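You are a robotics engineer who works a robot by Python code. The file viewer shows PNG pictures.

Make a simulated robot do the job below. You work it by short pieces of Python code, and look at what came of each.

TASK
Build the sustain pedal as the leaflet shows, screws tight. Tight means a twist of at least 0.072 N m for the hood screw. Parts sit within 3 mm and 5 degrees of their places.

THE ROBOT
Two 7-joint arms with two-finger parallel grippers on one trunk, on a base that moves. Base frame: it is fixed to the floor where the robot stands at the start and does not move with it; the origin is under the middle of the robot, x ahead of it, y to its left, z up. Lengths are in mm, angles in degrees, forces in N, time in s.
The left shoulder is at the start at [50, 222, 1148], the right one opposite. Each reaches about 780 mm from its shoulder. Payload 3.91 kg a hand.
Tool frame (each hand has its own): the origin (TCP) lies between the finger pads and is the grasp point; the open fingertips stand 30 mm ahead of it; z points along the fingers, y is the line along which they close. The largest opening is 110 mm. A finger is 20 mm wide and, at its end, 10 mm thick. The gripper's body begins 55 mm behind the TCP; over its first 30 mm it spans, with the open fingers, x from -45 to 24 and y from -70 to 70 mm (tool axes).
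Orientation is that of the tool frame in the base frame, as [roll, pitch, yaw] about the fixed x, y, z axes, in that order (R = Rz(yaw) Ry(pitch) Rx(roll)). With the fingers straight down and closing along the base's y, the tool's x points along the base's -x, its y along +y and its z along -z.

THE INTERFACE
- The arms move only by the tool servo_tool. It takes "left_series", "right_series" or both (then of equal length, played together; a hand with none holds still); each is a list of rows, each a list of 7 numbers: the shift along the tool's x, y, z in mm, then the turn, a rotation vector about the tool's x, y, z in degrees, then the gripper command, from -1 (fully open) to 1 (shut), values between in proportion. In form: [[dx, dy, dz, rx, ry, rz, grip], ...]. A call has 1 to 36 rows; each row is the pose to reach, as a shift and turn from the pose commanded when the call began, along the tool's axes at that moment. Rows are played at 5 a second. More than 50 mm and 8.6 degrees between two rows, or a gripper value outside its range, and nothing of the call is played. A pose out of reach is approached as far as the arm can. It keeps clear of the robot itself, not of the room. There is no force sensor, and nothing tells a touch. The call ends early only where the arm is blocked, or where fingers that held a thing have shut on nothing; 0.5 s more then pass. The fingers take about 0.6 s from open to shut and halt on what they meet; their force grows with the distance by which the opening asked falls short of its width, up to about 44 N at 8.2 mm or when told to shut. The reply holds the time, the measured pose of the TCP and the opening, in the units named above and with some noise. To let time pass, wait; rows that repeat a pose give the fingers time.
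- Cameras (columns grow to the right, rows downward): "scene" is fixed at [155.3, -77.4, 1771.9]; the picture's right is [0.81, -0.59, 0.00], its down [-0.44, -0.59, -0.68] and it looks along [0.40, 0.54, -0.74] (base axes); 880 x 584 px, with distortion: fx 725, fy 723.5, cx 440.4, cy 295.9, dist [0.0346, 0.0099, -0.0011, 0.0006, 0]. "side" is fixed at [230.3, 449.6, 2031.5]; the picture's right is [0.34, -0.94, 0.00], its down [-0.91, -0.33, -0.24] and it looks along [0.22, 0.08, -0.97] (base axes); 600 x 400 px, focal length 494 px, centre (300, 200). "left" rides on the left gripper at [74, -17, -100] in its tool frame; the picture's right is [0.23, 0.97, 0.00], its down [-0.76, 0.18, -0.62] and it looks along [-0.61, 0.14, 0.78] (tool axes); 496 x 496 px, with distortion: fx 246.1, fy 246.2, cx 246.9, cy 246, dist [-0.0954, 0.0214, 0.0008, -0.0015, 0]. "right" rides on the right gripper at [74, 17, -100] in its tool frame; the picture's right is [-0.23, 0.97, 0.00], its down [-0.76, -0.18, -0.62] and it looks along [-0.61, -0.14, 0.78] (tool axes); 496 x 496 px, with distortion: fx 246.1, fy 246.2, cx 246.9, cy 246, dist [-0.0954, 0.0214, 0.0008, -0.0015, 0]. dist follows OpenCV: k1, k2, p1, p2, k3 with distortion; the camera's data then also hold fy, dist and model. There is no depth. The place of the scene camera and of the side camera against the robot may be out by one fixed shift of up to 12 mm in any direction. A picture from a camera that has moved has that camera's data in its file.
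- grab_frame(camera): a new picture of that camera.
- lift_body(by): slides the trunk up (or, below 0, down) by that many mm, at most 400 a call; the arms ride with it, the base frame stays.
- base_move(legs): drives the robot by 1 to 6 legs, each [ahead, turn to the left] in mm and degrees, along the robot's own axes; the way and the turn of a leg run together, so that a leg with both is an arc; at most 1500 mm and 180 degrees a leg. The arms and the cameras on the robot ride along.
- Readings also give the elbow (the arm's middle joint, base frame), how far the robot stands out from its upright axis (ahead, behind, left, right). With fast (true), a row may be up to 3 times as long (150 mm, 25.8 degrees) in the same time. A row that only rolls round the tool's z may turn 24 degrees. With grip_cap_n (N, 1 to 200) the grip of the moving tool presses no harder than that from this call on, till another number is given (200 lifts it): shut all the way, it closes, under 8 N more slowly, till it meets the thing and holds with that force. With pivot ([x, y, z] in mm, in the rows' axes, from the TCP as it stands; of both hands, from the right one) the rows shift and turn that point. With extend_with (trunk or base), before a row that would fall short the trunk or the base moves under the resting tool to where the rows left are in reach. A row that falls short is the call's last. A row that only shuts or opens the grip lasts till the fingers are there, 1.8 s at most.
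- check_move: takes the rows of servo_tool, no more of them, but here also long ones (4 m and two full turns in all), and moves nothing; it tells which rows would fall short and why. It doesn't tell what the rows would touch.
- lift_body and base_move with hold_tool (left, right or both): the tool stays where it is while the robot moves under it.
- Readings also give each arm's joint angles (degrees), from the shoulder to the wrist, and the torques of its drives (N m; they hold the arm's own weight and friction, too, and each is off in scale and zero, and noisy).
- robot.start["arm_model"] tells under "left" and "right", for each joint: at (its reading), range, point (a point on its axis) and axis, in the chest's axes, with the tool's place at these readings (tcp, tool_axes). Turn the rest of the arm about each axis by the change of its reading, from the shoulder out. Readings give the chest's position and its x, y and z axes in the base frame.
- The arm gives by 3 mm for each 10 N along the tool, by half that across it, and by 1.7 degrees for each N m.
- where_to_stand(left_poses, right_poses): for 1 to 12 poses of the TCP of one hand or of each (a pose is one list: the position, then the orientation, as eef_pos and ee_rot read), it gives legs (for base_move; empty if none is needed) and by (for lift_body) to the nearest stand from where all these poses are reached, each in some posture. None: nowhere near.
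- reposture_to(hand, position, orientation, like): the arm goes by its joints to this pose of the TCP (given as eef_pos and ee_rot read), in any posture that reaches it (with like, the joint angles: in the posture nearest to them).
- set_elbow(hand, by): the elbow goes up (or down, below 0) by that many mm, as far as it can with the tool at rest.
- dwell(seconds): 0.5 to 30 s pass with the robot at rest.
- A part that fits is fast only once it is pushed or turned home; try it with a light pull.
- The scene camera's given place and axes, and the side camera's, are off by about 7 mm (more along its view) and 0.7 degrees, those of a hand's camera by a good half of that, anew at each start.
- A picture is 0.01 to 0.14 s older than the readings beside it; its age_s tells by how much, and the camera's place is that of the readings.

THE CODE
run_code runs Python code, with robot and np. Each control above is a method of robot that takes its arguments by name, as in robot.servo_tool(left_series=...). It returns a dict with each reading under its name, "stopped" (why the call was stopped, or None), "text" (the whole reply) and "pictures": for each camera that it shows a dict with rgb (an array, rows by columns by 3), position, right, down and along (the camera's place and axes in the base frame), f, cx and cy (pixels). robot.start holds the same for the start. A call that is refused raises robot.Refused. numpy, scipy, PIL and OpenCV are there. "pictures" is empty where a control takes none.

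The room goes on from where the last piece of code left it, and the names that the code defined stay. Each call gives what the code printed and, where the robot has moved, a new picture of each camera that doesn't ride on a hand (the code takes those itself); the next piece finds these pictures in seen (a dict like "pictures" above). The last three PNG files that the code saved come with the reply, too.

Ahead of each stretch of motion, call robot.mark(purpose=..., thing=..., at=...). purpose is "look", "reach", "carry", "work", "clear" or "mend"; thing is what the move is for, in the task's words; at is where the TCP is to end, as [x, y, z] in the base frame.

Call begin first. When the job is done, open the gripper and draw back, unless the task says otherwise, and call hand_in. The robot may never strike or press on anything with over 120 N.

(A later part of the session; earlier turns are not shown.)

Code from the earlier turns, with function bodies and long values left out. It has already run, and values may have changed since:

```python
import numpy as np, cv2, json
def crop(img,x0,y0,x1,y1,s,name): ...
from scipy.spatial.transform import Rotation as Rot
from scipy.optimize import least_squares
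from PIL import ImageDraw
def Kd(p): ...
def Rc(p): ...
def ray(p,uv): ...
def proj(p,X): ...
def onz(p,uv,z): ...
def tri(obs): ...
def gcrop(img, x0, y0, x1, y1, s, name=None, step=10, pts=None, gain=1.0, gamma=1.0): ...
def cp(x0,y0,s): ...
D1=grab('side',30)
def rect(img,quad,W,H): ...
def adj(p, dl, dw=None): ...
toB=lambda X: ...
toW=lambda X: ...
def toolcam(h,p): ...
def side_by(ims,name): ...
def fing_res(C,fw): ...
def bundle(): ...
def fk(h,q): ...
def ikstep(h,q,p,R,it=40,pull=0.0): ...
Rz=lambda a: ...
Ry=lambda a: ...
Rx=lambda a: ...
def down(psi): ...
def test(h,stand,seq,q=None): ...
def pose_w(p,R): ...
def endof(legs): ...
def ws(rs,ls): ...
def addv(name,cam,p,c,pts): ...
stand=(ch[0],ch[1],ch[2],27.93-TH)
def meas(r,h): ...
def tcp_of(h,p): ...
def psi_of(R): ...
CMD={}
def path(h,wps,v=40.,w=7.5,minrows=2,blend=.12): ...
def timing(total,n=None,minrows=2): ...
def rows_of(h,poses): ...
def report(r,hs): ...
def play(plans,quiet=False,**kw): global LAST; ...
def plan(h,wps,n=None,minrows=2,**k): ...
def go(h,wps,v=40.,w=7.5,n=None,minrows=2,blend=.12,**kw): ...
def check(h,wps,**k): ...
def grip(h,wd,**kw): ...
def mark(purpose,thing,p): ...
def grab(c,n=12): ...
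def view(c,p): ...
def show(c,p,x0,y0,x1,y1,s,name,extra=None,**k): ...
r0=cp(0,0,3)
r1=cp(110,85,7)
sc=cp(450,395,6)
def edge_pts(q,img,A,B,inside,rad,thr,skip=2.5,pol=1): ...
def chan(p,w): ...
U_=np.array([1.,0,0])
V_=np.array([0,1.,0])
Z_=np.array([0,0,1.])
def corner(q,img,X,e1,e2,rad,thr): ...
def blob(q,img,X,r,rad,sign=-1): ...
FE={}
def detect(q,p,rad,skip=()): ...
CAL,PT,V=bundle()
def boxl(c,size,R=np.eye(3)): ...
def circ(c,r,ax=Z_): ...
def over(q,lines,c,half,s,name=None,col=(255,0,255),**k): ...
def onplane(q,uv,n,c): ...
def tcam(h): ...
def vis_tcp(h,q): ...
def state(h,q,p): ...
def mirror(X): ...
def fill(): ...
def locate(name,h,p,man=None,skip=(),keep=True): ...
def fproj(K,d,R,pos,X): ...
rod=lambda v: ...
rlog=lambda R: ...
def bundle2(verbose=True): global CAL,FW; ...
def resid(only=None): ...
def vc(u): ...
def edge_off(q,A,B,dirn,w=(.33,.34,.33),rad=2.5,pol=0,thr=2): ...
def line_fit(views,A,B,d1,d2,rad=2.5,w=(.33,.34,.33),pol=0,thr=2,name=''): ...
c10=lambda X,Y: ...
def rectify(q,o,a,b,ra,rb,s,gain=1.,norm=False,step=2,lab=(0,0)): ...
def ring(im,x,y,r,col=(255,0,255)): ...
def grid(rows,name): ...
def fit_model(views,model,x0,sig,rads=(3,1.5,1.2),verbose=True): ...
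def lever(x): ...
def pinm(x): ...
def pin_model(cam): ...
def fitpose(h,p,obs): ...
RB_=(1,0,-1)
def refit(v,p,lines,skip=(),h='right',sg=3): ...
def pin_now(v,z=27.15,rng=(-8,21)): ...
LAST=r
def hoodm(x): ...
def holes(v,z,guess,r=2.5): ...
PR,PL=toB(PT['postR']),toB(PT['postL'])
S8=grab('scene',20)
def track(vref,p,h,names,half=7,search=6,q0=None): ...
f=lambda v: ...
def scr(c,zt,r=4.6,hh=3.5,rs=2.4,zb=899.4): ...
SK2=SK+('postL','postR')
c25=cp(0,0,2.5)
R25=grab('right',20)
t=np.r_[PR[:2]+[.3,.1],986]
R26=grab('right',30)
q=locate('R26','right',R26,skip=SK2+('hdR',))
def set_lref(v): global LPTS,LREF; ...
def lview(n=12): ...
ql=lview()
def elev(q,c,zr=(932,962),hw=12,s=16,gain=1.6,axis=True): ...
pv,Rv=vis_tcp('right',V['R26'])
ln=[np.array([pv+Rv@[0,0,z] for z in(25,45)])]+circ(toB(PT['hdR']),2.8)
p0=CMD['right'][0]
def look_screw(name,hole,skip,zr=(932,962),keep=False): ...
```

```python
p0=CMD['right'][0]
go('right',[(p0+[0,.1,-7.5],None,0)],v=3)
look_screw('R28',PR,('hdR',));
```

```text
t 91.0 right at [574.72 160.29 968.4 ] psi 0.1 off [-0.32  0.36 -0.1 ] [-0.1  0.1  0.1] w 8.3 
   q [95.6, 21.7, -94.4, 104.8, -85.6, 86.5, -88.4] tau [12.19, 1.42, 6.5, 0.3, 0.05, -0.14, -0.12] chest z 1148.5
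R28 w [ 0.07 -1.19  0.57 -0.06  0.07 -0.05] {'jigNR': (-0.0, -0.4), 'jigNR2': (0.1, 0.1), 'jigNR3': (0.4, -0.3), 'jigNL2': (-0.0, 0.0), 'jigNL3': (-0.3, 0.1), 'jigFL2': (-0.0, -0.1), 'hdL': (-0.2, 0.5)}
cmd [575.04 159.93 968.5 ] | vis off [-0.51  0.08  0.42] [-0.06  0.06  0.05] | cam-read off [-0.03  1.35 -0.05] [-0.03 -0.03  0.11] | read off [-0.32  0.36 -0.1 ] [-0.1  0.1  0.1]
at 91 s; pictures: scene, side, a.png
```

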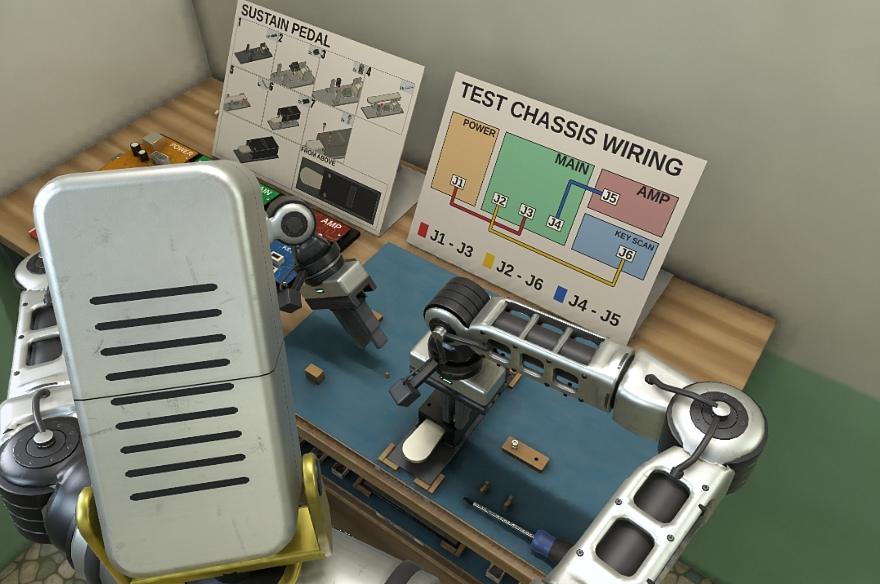

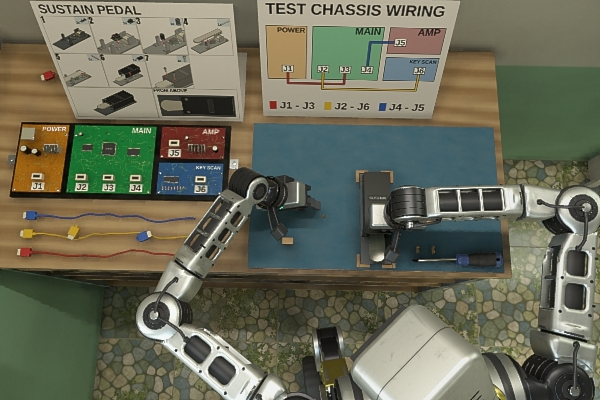

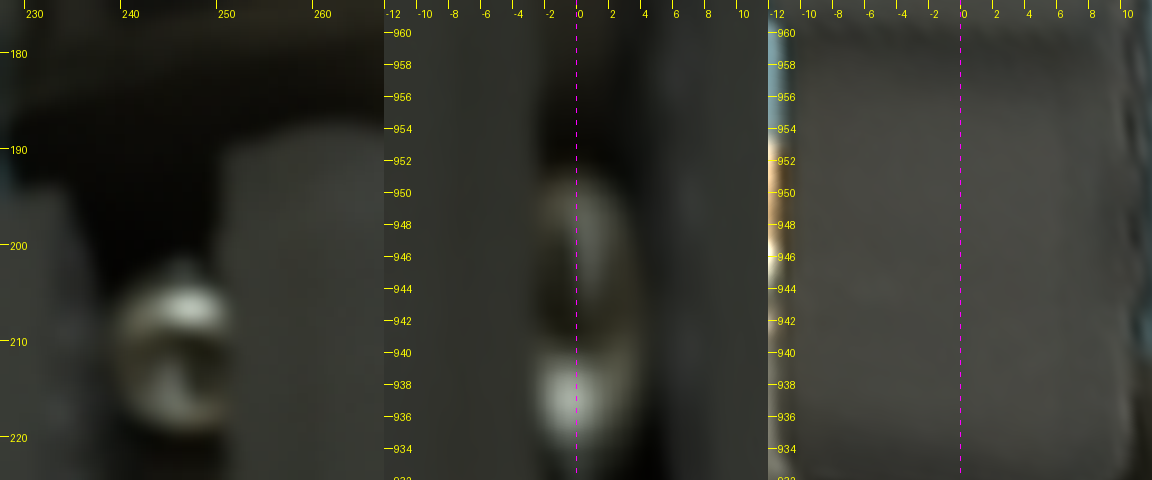

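```python
for n in ('hdR',): FE.pop(n)
p0=CMD['right'][0]; s2=np.r_[toB(PT['scL'])[:2],936.3]
mark('clear','hood screw',p0+[0,0,24])
grip('right',18,quiet=True)
mark('reach','hood screw',s2)
go('right',[(p0+[0,0,26],None,18,15),(s2+[0,0,56],None,18),(s2+[0,.2,12],None,18,15)],v=25)
R29=grab('right',30); q=locate('R29','right',R29,track('R23',R29,'right',['scL'],5,4),skip=SK2)
pv,Rv=vis_tcp('right',q); print('head in tool',Rv.T@(toB(PT['scL'])-pv))
ql=lview(20); V['l29']=ql
side_by([over(q,circ(toB(PT['scL']),4.5),toB(PT['scL']),30,8,gain=1.6),elev(ql,PR,(932,952),10,24,gain=1.2),rectify(q,(0,0,944.7),U_,V_,(567,583),(152,168),30)],'a.png')
```

```text
t 93.9 right at [605.23  83.36 948.6 ] psi 0.1 off [ 0.1  -0.77  0.3 ] [-0.1  0.1  0.1] w 18.1 
   q [94.3, 35.6, -97.0, 108.7, -88.1, 84.7, -98.4] tau [13.02, 0.47, 7.33, 0.27, 0.19, 0.04, -0.06] chest z 1147.7
R29 w [ 1.04 -0.86  0.36  0.01  0.07  0.01] {'jigFR2': (-0.1, 0.1)}
cmd [605.14  84.13 948.3 ] | vis off [-0.08 -0.38 -0.  ] [-0.14  0.    0.06] | cam-read off [-0.67  0.71 -0.27] [-0.17 -0.06  0.05] | read off [ 0.1  -0.77  0.3 ] [-0.1  0.1  0.1]
head in tool [-0.08  0.27 37.97]
at 94 s; pictures: scene, side, a.png
```

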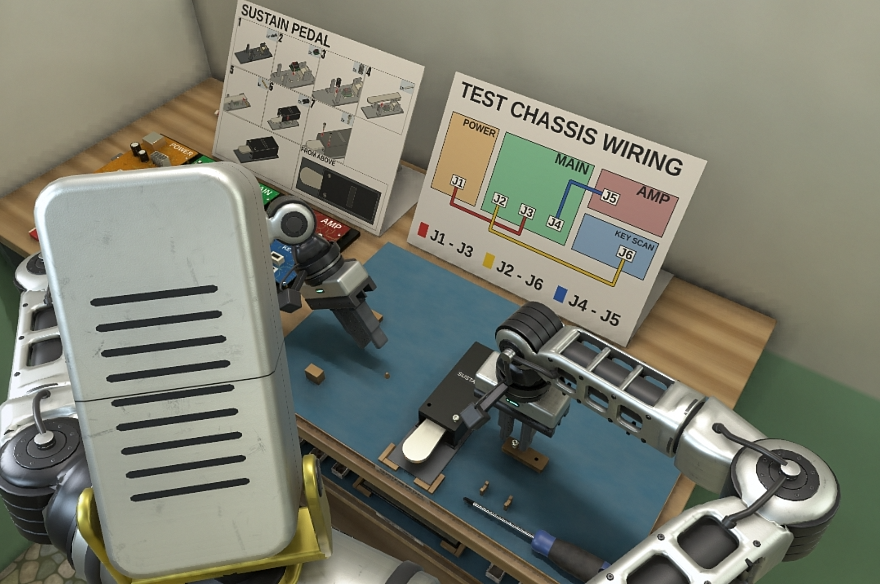

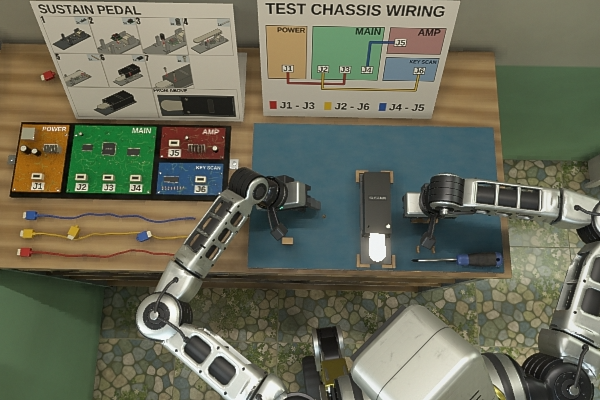

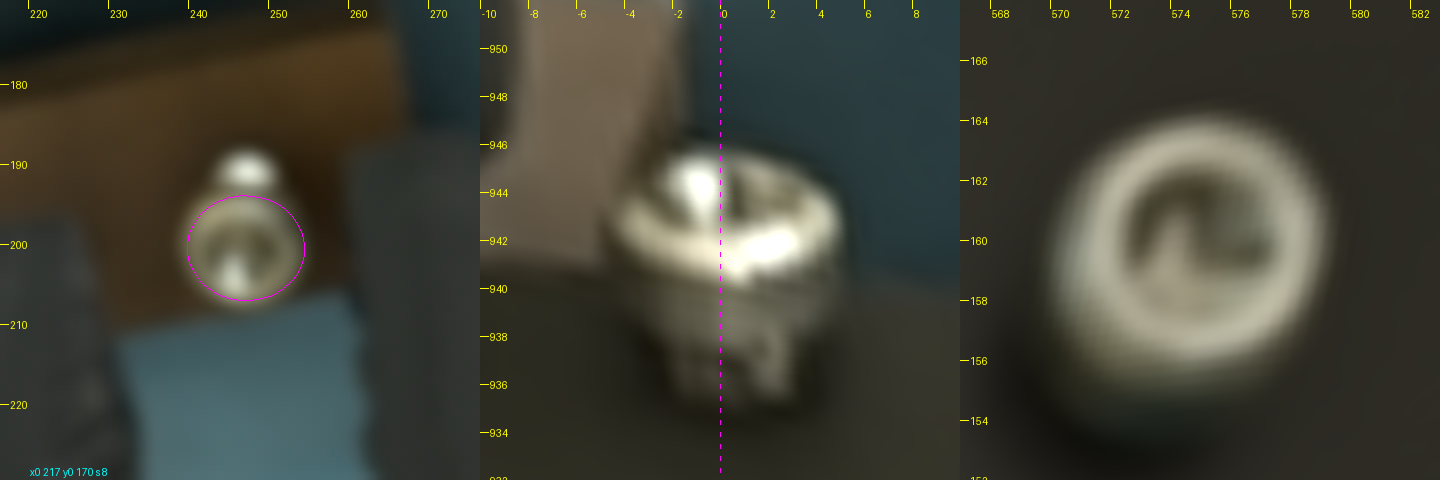

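```python
p0=CMD['right'][0]
go('right',[(p0+[0,.1,-12.1],None,18)],v=8,quiet=True)
grip('right',0,grip_cap_n=20)
R30=grab('right',20)
p0=CMD['right'][0]; t=np.r_[PL[:2]+[.1,0],986]
mark('carry','hood screw',t-[0,0,17])
go('right',[(p0+[0,0,16],None,0,6),(p0+[0,0,66],None,0,20),(t+[0,0,16],None,0),(t,None,0,8)],v=25)
R31=grab('right',30); q=locate('R31','right',R31,skip=SK2+('hdL',))
ql=lview()
side_by([gcrop(R30['rgb'],228,175,268,225,9.6,gain=1.6),gcrop(R31['rgb'],228,175,268,225,9.6,gain=1.6),elev(q,PL),elev(ql,PL)],'a.png')
```

```text
t 96.1 right at [603.63  84.23 936.6 ] psi 0.1 off [-1.51  0.    0.4 ] [-0.1  0.1  0.1] w 8.0 
   q [93.0, 35.3, -97.7, 108.6, -89.6, 83.6, -98.1] tau [13.48, 0.75, 6.96, 0.53, 0.17, 0.05, -0.09] chest z 1147.7
t 99.4 right at [575.4  202.78 985.8 ] psi 0.1 off [-0.19 -1.16 -0.2 ] [-0.1  0.1  0.1] w 8.0 
   q [97.7, 13.3, -93.6, 96.9, -82.8, 87.4, -87.9] tau [13.71, 1.68, 7.29, -0.28, 0.12, 0.04, -0.13] chest z 1148.1
R31 w [ 0.41 -0.71 -1.26  0.    0.13 -0.03] {'jigNR': (0.0, -0.3), 'jigNR2': (0.1, -0.1), 'jigNR3': (0.1, -0.1), 'jigNL': (0.0, 0.2), 'jigNL2': (-0.0, -0.0), 'jigNL3': (-0.2, 0.1)}
cmd [575.58 203.95 986.  ] | vis off [-1.29  0.05 -0.23] [-0.13  0.01  0.07] | cam-read off [-1.24  0.82  1.18] [-0.17 -0.1   0.1 ] | read off [-0.19 -1.16 -0.2 ] [-0.1  0.1  0.1]
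at 99 s; pictures: scene, side, a.png
```

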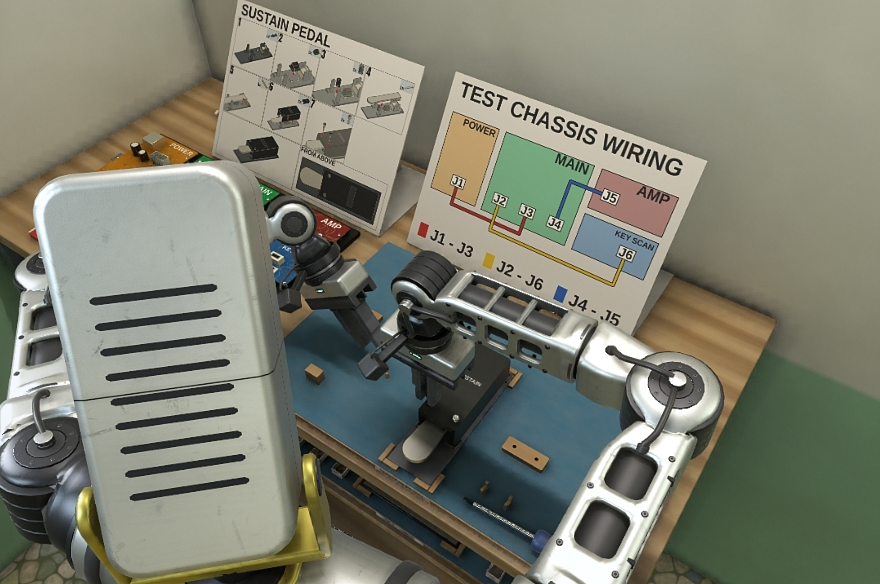

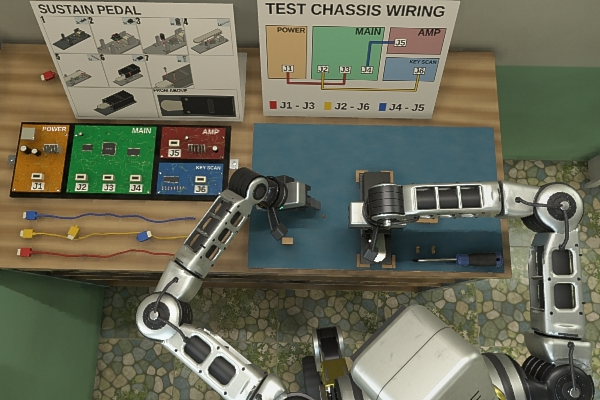

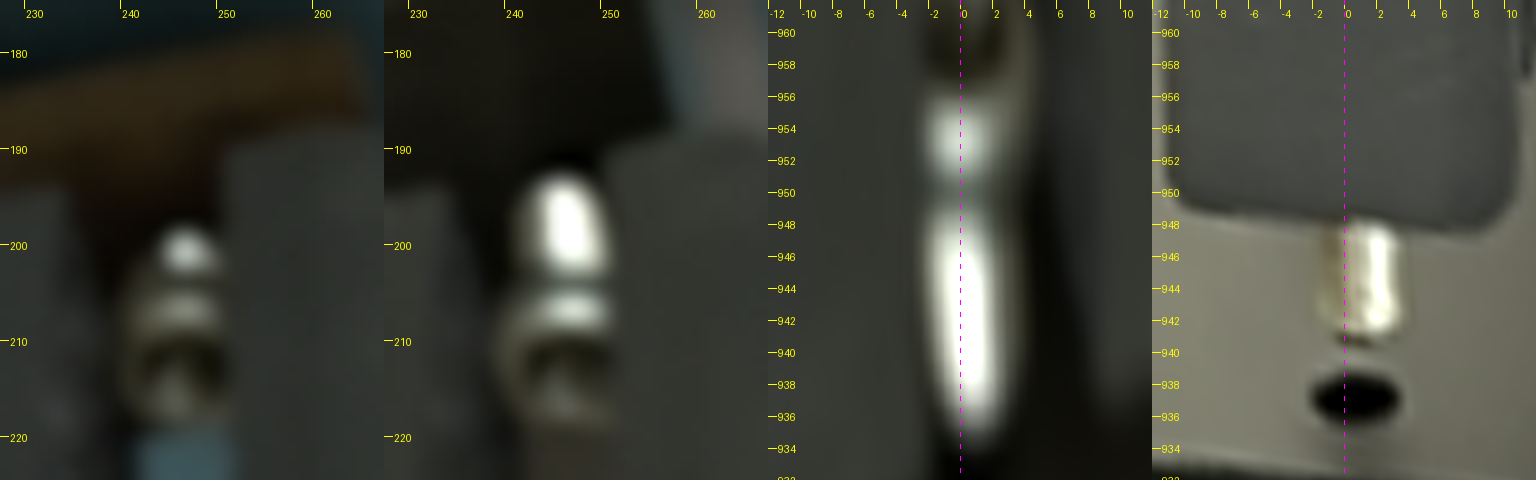

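```python
p0=CMD['right'][0]; R_=CMD['right'][1]
play({'right':[(p0+d,R_,0) for d in np.array([[.45,.6,-1.2],[.45,.6,-3.2],[.45,.6,-5.5],[.5,.5,-8],[.5,.45,-9.5]])]})
q,ql=look_screw('R32',PL,('hdL',)); pv,Rv=vis_tcp('right',q)
a=cv2.cvtColor(R31['rgb'][203:222,237:251],cv2.COLOR_RGB2GRAY); b=cv2.cvtColor(q['rgb'][200:230,235:253],cv2.COLOR_RGB2GRAY)
m=cv2.matchTemplate(b,a,cv2.TM_CCOEFF_NORMED); sh=np.array(np.unravel_index(m.argmax(),m.shape))-[3,2]; print('head shift px',sh)
if pv[2]-CMD['right'][0][2]<1 and abs(sh[0])<1:
    go('right',[(p0+[.6,0,-17.5],None,0)],v=3)
    look_screw('R33',PL,('hdL',))
```

```text
t 100.7 right at [575.57 204.52 977.1 ] psi 0.1 off [-0.51  0.12  0.6 ] [-0.1  0.1  0.1] w 8.0 
   q [96.8, 13.2, -94.3, 96.9, -83.7, 86.6, -88.0] tau [13.74, 1.11, 7.33, 0.21, 0.07, 0.03, -0.08] chest z 1148.1
R32 w [ 0.42 -1.22  0.29 -0.06  0.07 -0.  ] {'jigNR': (-0.1, -0.4), 'jigNR2': (0.2, 0.1), 'jigNR3': (0.1, -0.2), 'jigNL': (0.0, 0.2), 'jigNL2': (-0.0, 0.0), 'jigNL3': (-0.2, 0.1)}
cmd [576.08 204.4  976.5 ] | vis off [-1.08 -0.19 -0.08] [-0.09  0.01  0.05] | cam-read off [-0.94  1.17 -0.28] [-0.05 -0.08  0.06] | read off [-0.51  0.12  0.6 ] [-0.1  0.1  0.1]
head shift px [0 0]
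t 101.9 right at [575.58 205.15 970.  ] psi 0.1 off [-0.61  1.21  1.5 ] [-0.1  0.1  0.1] w 8.0 
   q [96.1, 13.1, -94.9, 96.8, -84.5, 86.0, -87.9] tau [14.35, 1.22, 7.63, 0.07, -0.01, -0.17, -0.09] chest z 1148.1
R33 w [-0.03  0.    1.28 -0.03  0.09 -0.1 ] {'jigNR': (-0.1, -0.4), 'jigNR2': (0.1, 0.2), 'jigNR3': (0.1, -0.2), 'jigNL': (0.0, 0.2), 'jigNL2': (0.0, 0.1), 'jigNL3': (-0.3, 0.1)}
cmd [576.18 203.95 968.5 ] | vis off [-0.96  0.71  0.32] [-0.11 -0.    0.12] | cam-read off [-0.75  0.82 -0.84] [-0.11 -0.1   0.22] | read off [-0.61  1.21  1.5 ] [-0.1  0.1  0.1]
at 102 s; pictures: scene, side, a.png
```

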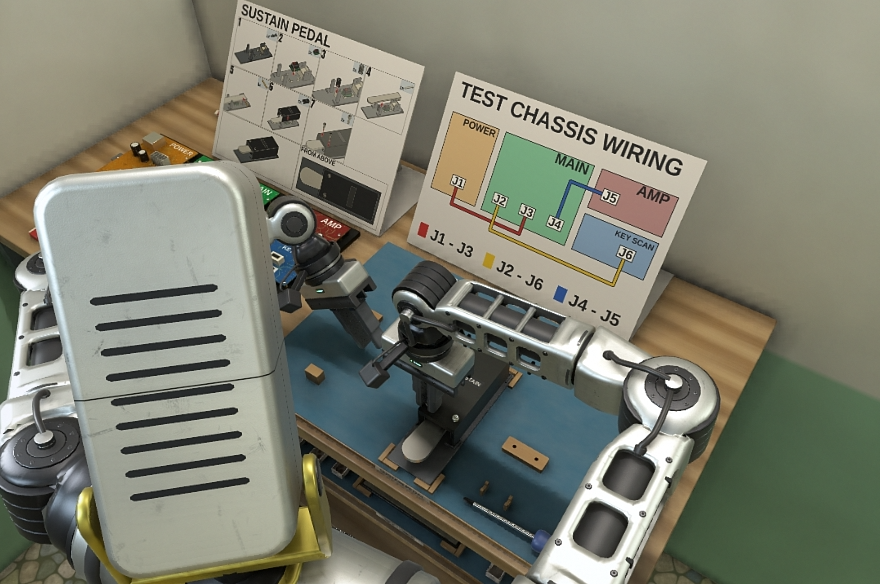

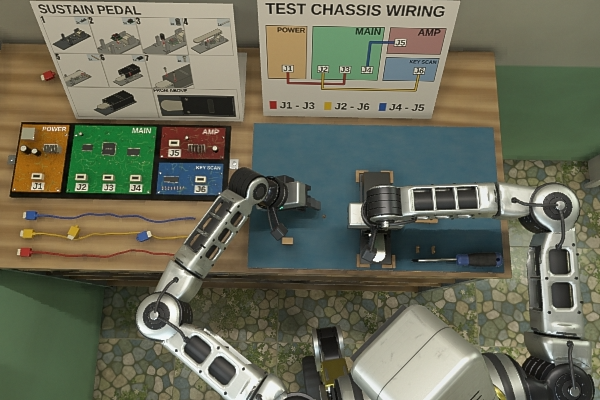

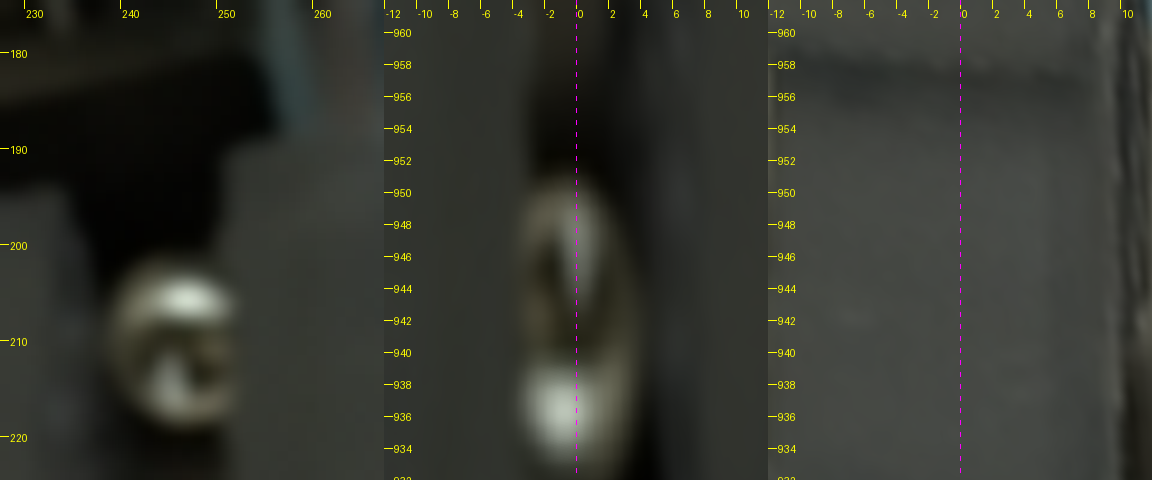

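```python
V['S8']=adj(S8,CAL['scene']); V['D1']=adj(D1,CAL['side'])
def rod_model(cam,w=(.33,.34,.33),pol=1):
    def m(x):
        o=x[:3]; a=Rz(x[3])@Ry(x[4])@U_; E={}
        for v in cam:
            n=np.cross(a,o-toB(V[v]['position'])); n/=np.linalg.norm(n)
            for sg in (1,-1): E['%s%+d'%(v,sg)]=(o+a*cam[v][0]+sg*n*x[5],o+a*cam[v][1]+sg*n*x[5],-sg*n,w,pol,2)
        return E
    return m
print('tip',toB(tri([(V['R2'],r0(55,395)),(V['R1'],r1(333,274)),(V['S8'],sc(82,617))])[0]))
print('neck',toB(tri([(V['R2'],r0(176,765)),(V['R23'],c25(232,85))])[0]))
cam={'R2':(8,80),'R4':(8,50),'R1':(8,80),'R23':(8,40),'S8':(8,80),'L0':(8,80),'R13':(45,80)}
xs=fit_model({v:[v+'+1',v+'-1'] for v in cam},rod_model(cam,RB_),np.array([503.5,-3,906,91.5,0,2.5]),np.array([3,.01,4,2,4,.5]),rads=(3,2,1.5))
ax=Rz(xs[3])@Ry(xs[4])@U_
rows=[]
for v in ('S8','R1','D1','Rw'):
    n=np.cross(ax,xs[:3]-toB(V[v]['position'])); n/=np.linalg.norm(n)
    rows.append([rectify(V[v],xs[:3],ax,n,(-140,115),(-22,22),6,step=10,gain=1.7)])
grid(rows,'a.png')
print('table edge',edge_off(V['R11'],(660,-135,887),(770,-135.4,887),-V_,RB_,8,1),edge_off(V['S'],(700,-135,887),(830,-135.4,887),-V_,(1,-1,0),5,1),edge_off(V['D1'],(650,-135,887),(830,-135.4,887),-V_,(1,-1,0),4,1))
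```

```text
tip [504.22 100.23 896.76]
neck [506.3   -2.71 903.06]
[504.25  -3.   910.7   89.52   8.5    2.5 ]
R2 R2+1 16 0.14/0.32; R2 R2-1 16 -0.24/0.38; R4 R4+1 4 0.05/0.10; R1 R1+1 54 0.27/0.32; R1 R1-1 50 0.70/0.18; R23 R23-1 13 -0.33/0.29; S8 S8+1 55 -0.34/0.33; S8 S8-1 55 -0.17/0.10; L0 L0+1 41 0.45/0.14; L0 L0-1 40 0.17/0.07; R13 R13+1 25 -0.36/0.21; R13 R13-1 17 -0.01/0.42
table edge [-2.59  0.06  0.21  0.73] [4.22 0.25 0.07 0.97] [-0.49  0.38  0.17  0.93]
at 102 s; pictures: a.png
```

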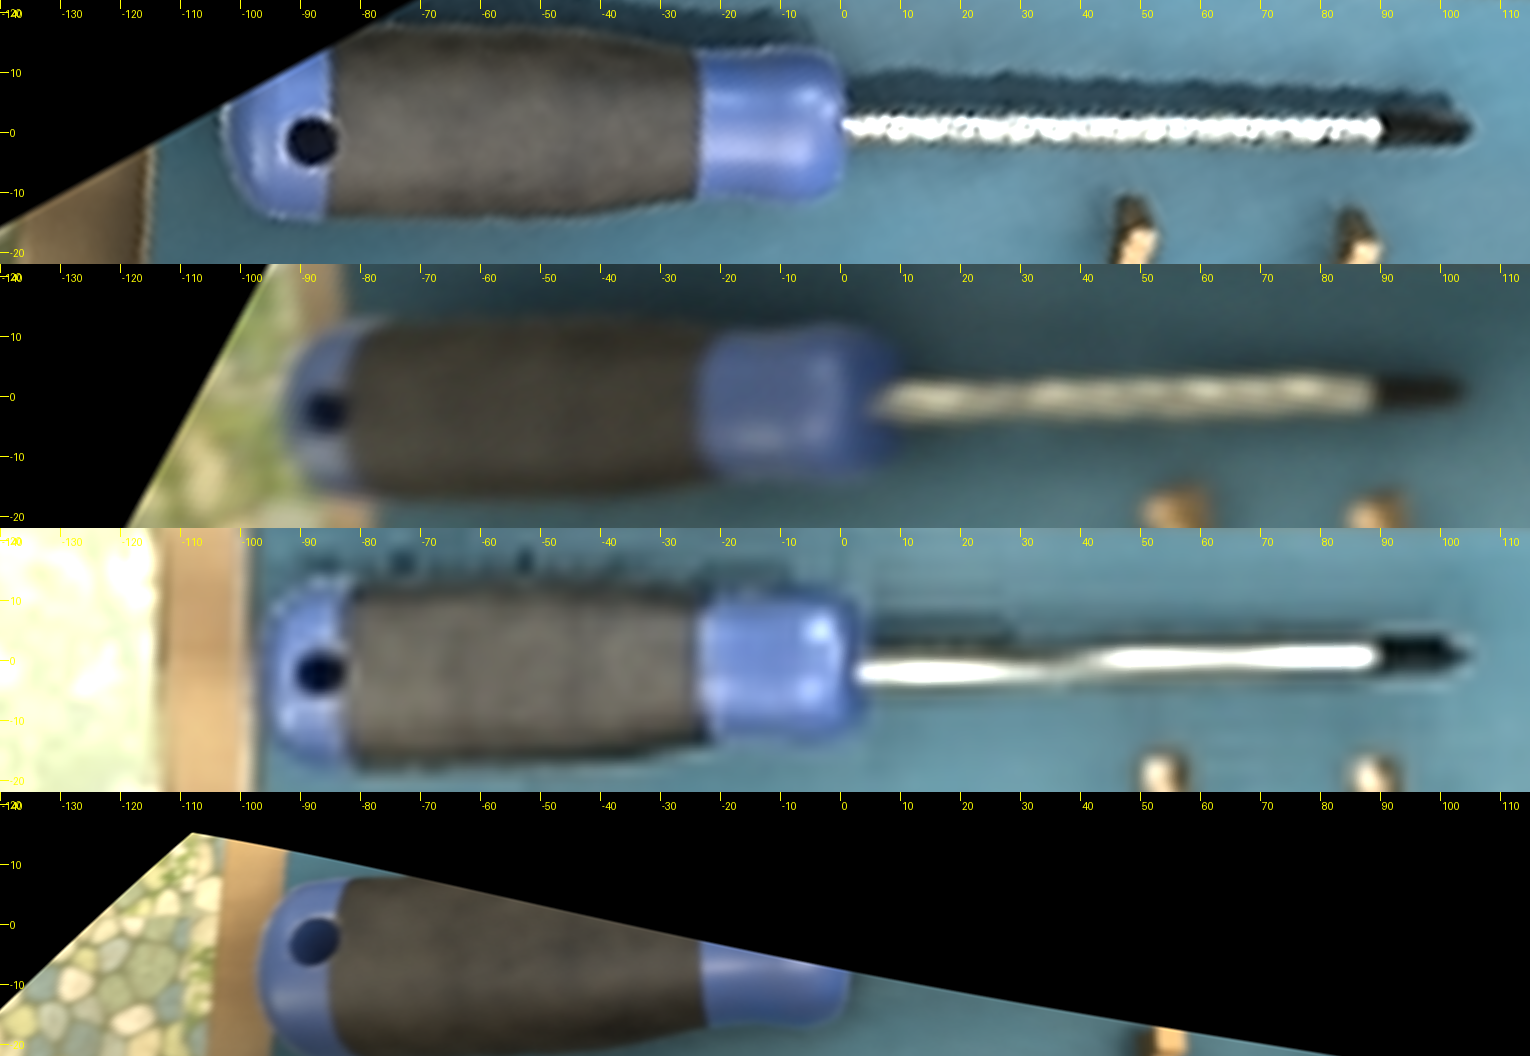

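```python
def sd_model(cam):
    def m(x):
        o=x[:3]; a=Rz(x[3])@Ry(x[4])@U_; E={}
        for v,parts in cam.items():
            c=toB(V[v]['position']); n=np.cross(a,o-c); dist=np.linalg.norm(n); n/=dist
            for k,(t0,t1) in parts.items():
                r,w=(x[5],(1,0,0)) if k=='s' else (x[6],(1,0,-1)); r=r/np.sqrt(1-(r/dist)**2)
                for sg in (1,-1): E['%s%s%+d'%(v,k,sg)]=(o+a*t0+sg*n*r,o+a*t1+sg*n*r,-sg*n,w,1,2)
        return E
    return m
names=lambda cam:{v:['%s%s%+d'%(v,k,sg) for k in ps for sg in(1,-1)] for v,ps in cam.items()}
cam={'R2':{'s':(10,84)},'R4':{'s':(10,45)},'R1':{'s':(10,84),'h':(-72,-50)},'R23':{'s':(8,40)},'S8':{'s':(8,84),'h':(-72,-50)},'L0':{'s':(10,84),'h':(-72,-50)},'R13':{'s':(45,84)},'R0':{'h':(-72,-50)},'D1':{'h':(-72,-50)},'R26':{'s':(30,84)}}
xs=fit_model(names(cam),sd_model(cam),np.array([506,-3,904,91.2,2.5,3,15]),np.array([3,.01,4,2,4,.5,2]),rads=(3,2,1.5))
ax=Rz(xs[3])@Ry(xs[4])@U_
rows=[]
for v in ('S8','R1','R0','D1','Rw','R26'):
    n=np.cross(ax,xs[:3]-toB(V[v]['position'])); n/=np.linalg.norm(n)
    rows.append([rectify(V[v],xs[:3],ax,n,(-135,112),(-18,18),6,step=10,gain=1.7)])
grid(rows,'a.png')
for v,(a,b) in {'R11':(660,770),'Rw':(520,600),'R15':(720,830),'R2':(0,0)}.items():
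    if b: print(v,edge_off(V[v],(a,-130,889),(b,-130.4,889),-V_,(1,-1,0),10,1),toB(V[v]['position']))
print(edge_off(V['S'],(700,-130,889),(830,-130.4,889),-V_,(1,-1,0),4,1,1))
```

```text
[506.08  -3.   904.02  91.37   3.12   2.14  16.36]
R2 R2s+1 89 -0.06/0.15; R2 R2s-1 49 -0.17/0.54; R4 R4s+1 40 -0.23/0.07; R4 R4s-1 40 -0.32/0.13; R1 R1s+1 52 0.36/0.12; R1 R1s-1 52 0.64/0.31; R1 R1h+1 14 -0.59/0.12; R1 R1h-1 13 0.24/0.11; R23 R23s+1 3 -0.85/0.02; R23 R23s-1 7 -0.57/0.03; S8 S8s+1 59 -0.23/0.13; S8 S8s-1 58 -0.37/0.32; S8 S8h+1 16 0.14/0.09; S8 S8h-1 18 -0.02/0.10; L0 L0s+1 40 0.19/0.27; L0 L0s-1 40 -0.06/0.12; L0 L0h+1 10 -0.13/0.13; L0 L0h-1 10 -0.00/0.06; R13 R13s+1 42 0.26/0.21; R13 R13s-1 41 0.14/0.43; R0 R0h+1 13 0.22/0.30; R0 R0h-1 13 0.09/0.15; D1 D1h+1 8 -0.05/0.07; D1 D1h-1 8 -0.23/0.11; R26 R26s+1 69 0.22/0.10; R26 R26s-1 68 0.70/0.30
R11 [1.27 0.21 0.13 0.85] [ 755.12  -44.27 1050.78]
Rw [ 0.94 -0.44  0.45  0.59] [ 539.35   -2.47 1080.71]
R15 [-1.    0.15  0.15  0.31] [ 820.57  -11.38 1031.63]
None
at 102 s; pictures: a.png
```

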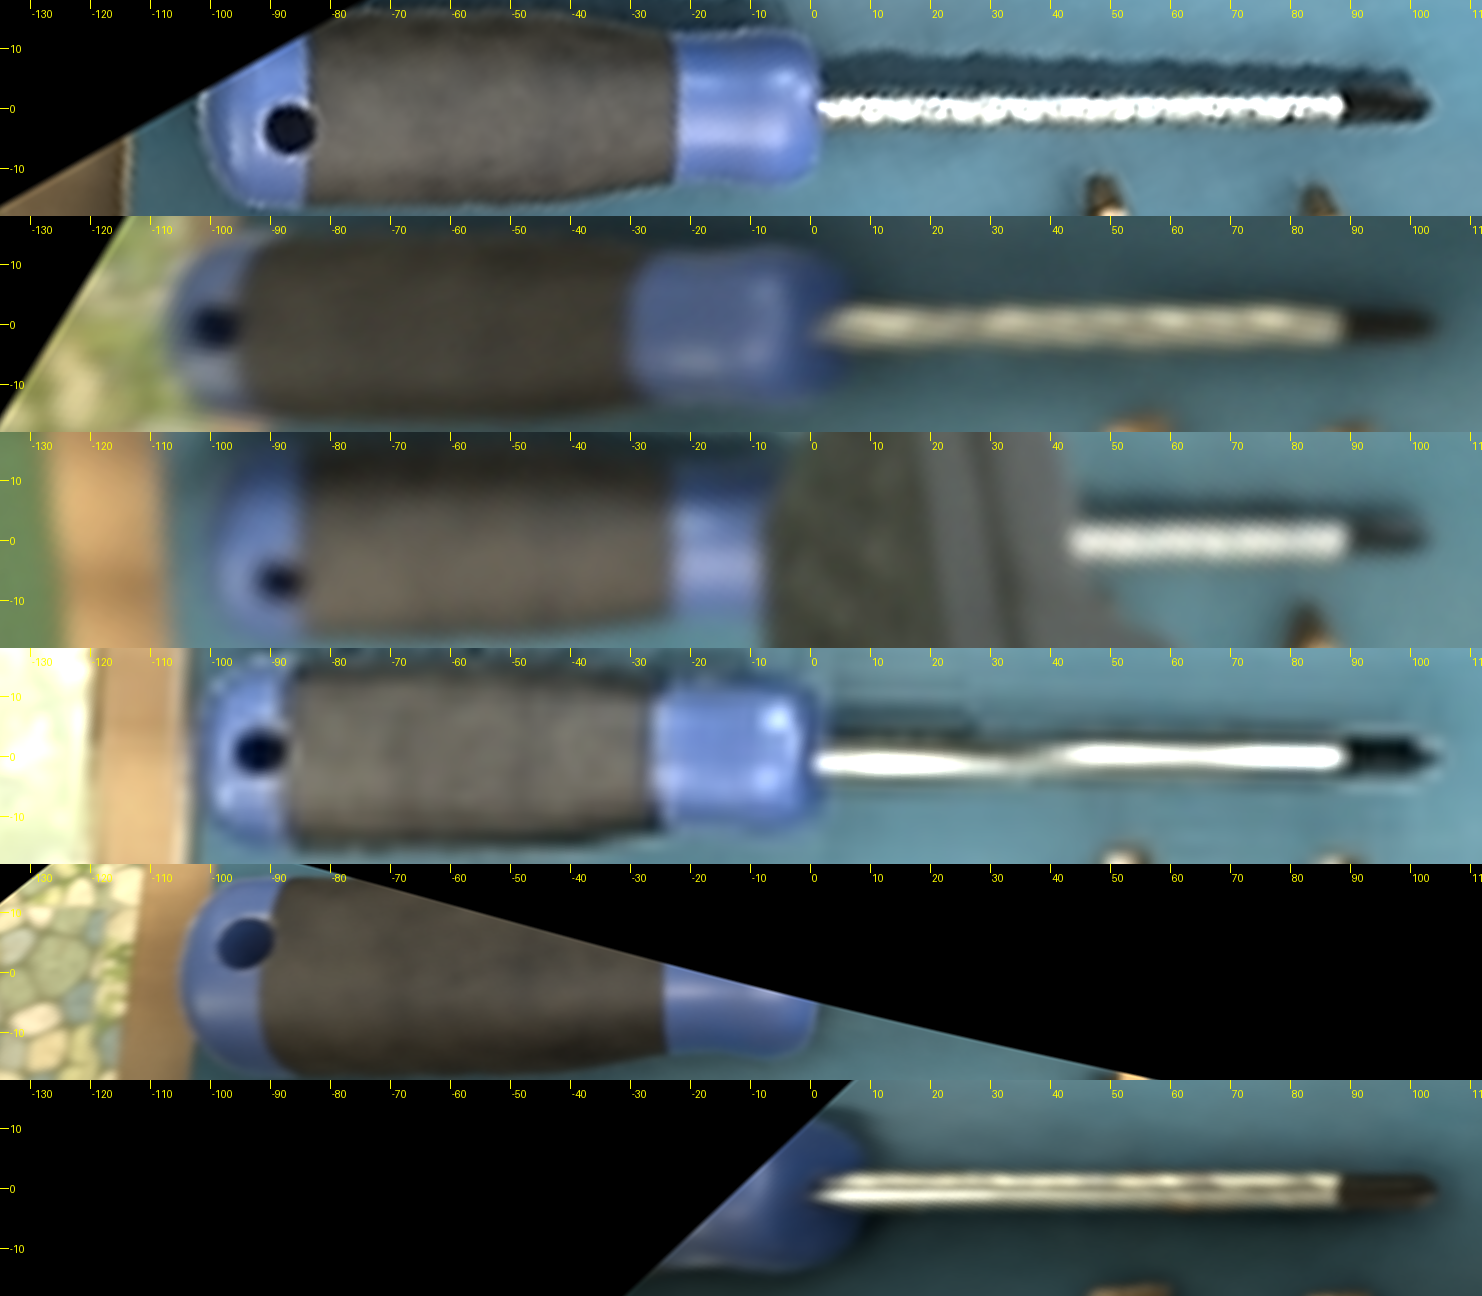

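```python
SD0=xs[:3].copy(); SDA=ax.copy()
xt=Z_-ax*(ax@Z_); xt/=np.linalg.norm(xt); Rg=np.c_[xt,np.cross(ax,xt),ax]
pg=SD0-80*ax; pre=pg-30*ax+[0,0,22]; print(pg,pre)
p0=CMD['right'][0]; Ra_=CMD['right'][1]; rv=Rot.from_matrix(Rg@Ra_.T).as_rotvec(); Rm=lambda f: Rot.from_rotvec(rv*f).as_matrix()@Ra_
CMD['right'][2]=18
wp=[(p0+[0,0,30],None,18,15),(np.array([520,-110,1010]),Rm(.85),54),(pre,Rg,56,25)]
check('right',wp,v=35)
HANDPTS=np.array([[x,y,z] for x in(-45,24) for y in(-72,0,72) for z in(-55,-85)]+[[x,y,z] for x in(-60,) for y in(-35,35) for z in(-85,-130)]+[[x,y,30] for x in(-10,10) for y in(-40,40)]+[[x,y,-190] for x in(-55,55) for y in(-55,55)]+[[105,17,-110],[74,17,-85]],float)
def clearance(ps,extra=None):
    o=[]
    for p,R,g in ps:
        X=p+(HANDPTS if extra is None else np.r_[HANDPTS,extra])@R.T; m=(X[:,1]>-134)&(X[:,0]>462)
        top=np.where((X[:,1]>135)&(X[:,1]<228),946,np.where((X[:,0]<530)&(X[:,1]<10)&(X[:,1]>-108),924,906))
        o.append(round(float((X[m,2]-top[m]).min())) if m.any() else 99)
    return o
ps=plan('right',wp,v=35); print(clearance(ps))
CMD['right'][2]=0
qn=np.array(LAST['right_joint angles'])
qq=test('right',stand,[('w%d'%i,w[0],w[1] if w[1] is not None else Ra_) for i,w in enumerate(wp)]+[('grasp',pg,Rg),('lift',pg+[0,-10,70],Rg),('right screw',(575,160,1135),down(-90)),('left screw',(575,204,1135),down(-90))],q=qn)
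```

```text
[507.99 -82.86 908.37] [ 508.7  -112.81  932.  ]
21 rows: every row is in reach
[-4, 7, 18, 20, 28, 31, 34, 45, 56, 57, 41, 44, 47, 50, 55, 57, 51, 37, 17, 1, -4]
w0           [104.  13. -99.  96. -77.  83. -90.] err 0.0 0.0 worst 0.0 elbow [ 558.  -83. 1218.]
w1           [  66.   98.  -87.  111.  -14.   74. -116.] err 0.0 0.0 worst 0.0 elbow [ 298. -378. 1157.]
w2           [  45.   93.  -90.  105.    3.   70. -135.] err 0.0 0.0 worst 0.0 elbow [ 319. -375. 1143.]
grasp        [  32.   88.  -79.  106.    3.   65. -138.] err 0.0 0.0 worst 0.0 elbow [ 334. -371. 1123.]
lift         [  33.   98.  -72.  114.    5.   66. -131.] err 0.0 0.0 worst 0.0 elbow [ 308. -376. 1169.]
right screw  [111.  19. -82.  94. -69. 103.  -2.] err 0.0 0.0 worst 0.0 elbow [ 545. -118. 1253.]
left screw   [123.  11. -98.  86. -58.  91.  -7.] err 0.0 0.0 worst 0.0 elbow [ 521.  -79. 1307.]
at 102 s; pictures: scene, side
```

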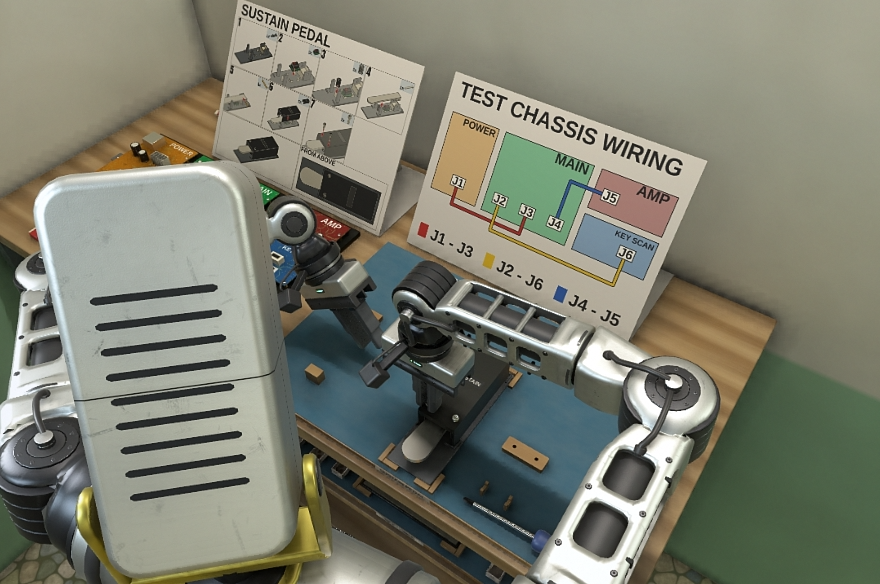

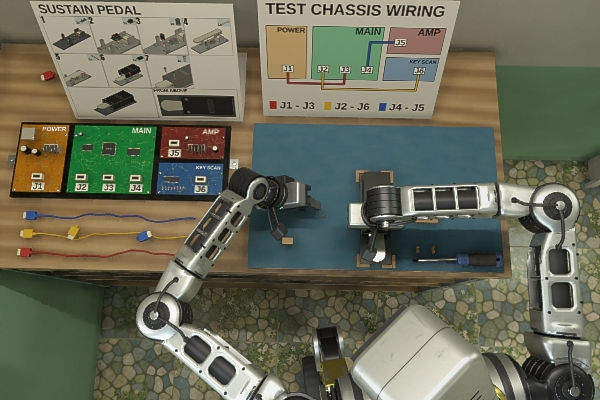

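```python
FE.pop('hdL')
mark('clear','hood screw',p0+[0,0,30])
grip('right',18,quiet=True)
mark('reach','screwdriver',pg)
go('right',wp,v=35)
R34=grab('right',30); q=locate('R34','right',R34,skip=SK2,keep=False); V['R34']=q
pv,Rv=vis_tcp('right',q)
ln=[np.array([SD0+SDA*t for t in np.linspace(-100,104,20)])]+circ(SD0-60*SDA,15.5,SDA)+circ(SD0-84*SDA,15.2,SDA)
over(q,ln,SD0-30*SDA,(200,140),3,'a.png',gain=1.4,step=20)
ql=lview(20); V['l34']=ql
side_by([elev(ql,PR,(932,952),10,24,gain=1.2),elev(ql,PL,(932,952),10,24,gain=1.2),rectify(ql,(0,0,944),U_,V_,(567,583),(196,212),30)],'b.png')
```

```text
t 107.1 right at [ 507.91 -112.63  932.2 ] psi -86.6 off [-0.8   0.17  0.2 ] [-0.18 -0.12  0.03] w 55.1 
   q [52.3, 92.8, -97.0, 105.0, 2.8, 70.1, -135.4] tau [4.3, 6.59, 5.65, 1.55, 0.8, 0.89, -0.15] chest z 1148.1
nothing found
at 107 s; pictures: scene, side, a.png, b.png
```

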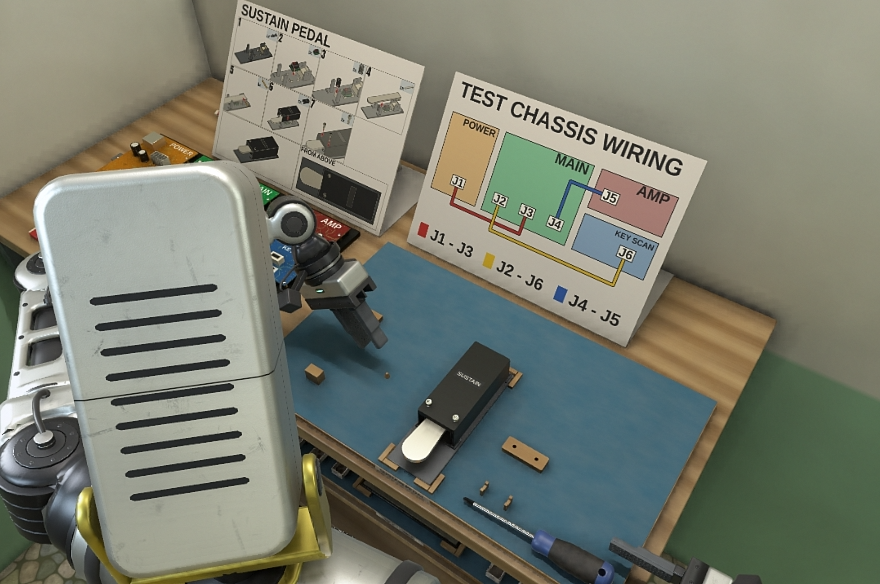

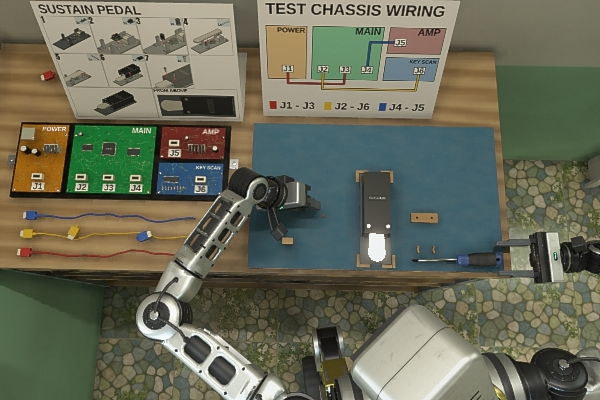

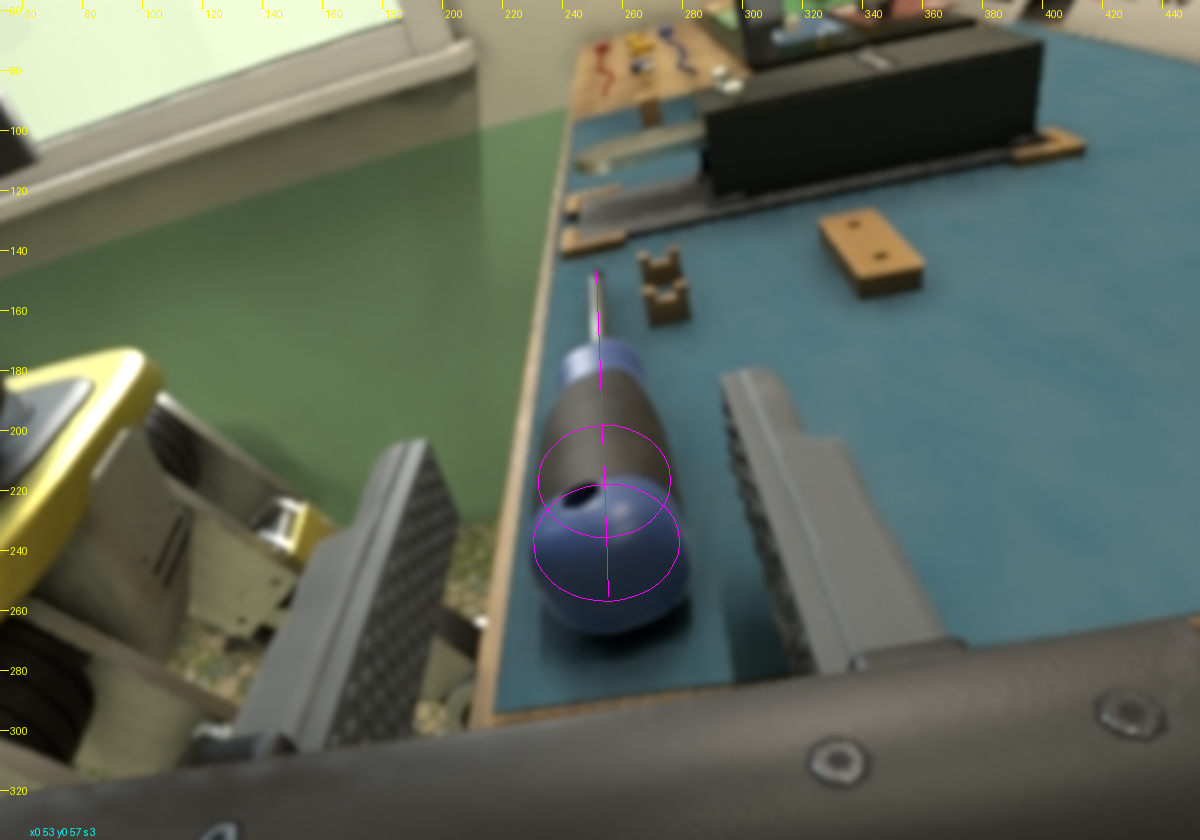

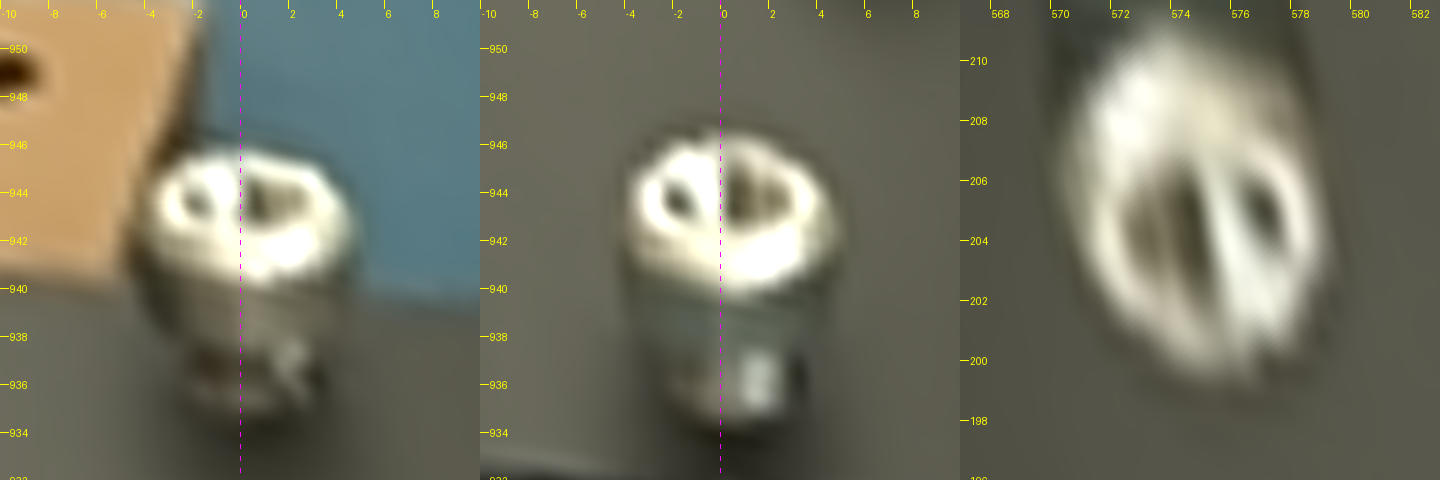

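```python
pgc=pg+[1.0,0,0]
go('right',[(pgc,Rg,46)],v=10)
R35=grab('right',30); V['R35']=fitpose('right',R35,{})[0]; V['R34']=fitpose('right',R34,{})[0]
q=V['R35']; state('right',q,R35)
ln2=ln+boxl((502,141.2,894),(30.6,8,5))+boxl((705,140.5,894),(30.6,8,5))+boxl((633,181.5,916.6),(145,60,41))
over(q,ln2,SD0+30*SDA+[30,0,0],(130,100),5.5,'a.png',gain=1.4,step=20)
```

```text
t 108.8 right at [508.53 -84.4  908.9 ] psi -86.4 off [-0.45 -1.54  0.53] [-0.08 -0.12  0.13] w 45.2 
   q [50.4, 87.8, -97.9, 105.7, 4.0, 64.7, -138.9] tau [5.17, 7.43, 5.33, 2.4, 0.75, 0.85, -0.05] chest z 1148.1
cmd [508.99 -82.86 908.37] | vis off [-0.49 -0.4   0.06] [-0.11 -0.11  0.13] | cam-read off [-0.82 -0.09  0.83] [-0.14 -0.09  0.14] | read off [-0.45 -1.54  0.53] [-0.08 -0.12  0.13]
at 109 s; pictures: scene, side, a.png
```

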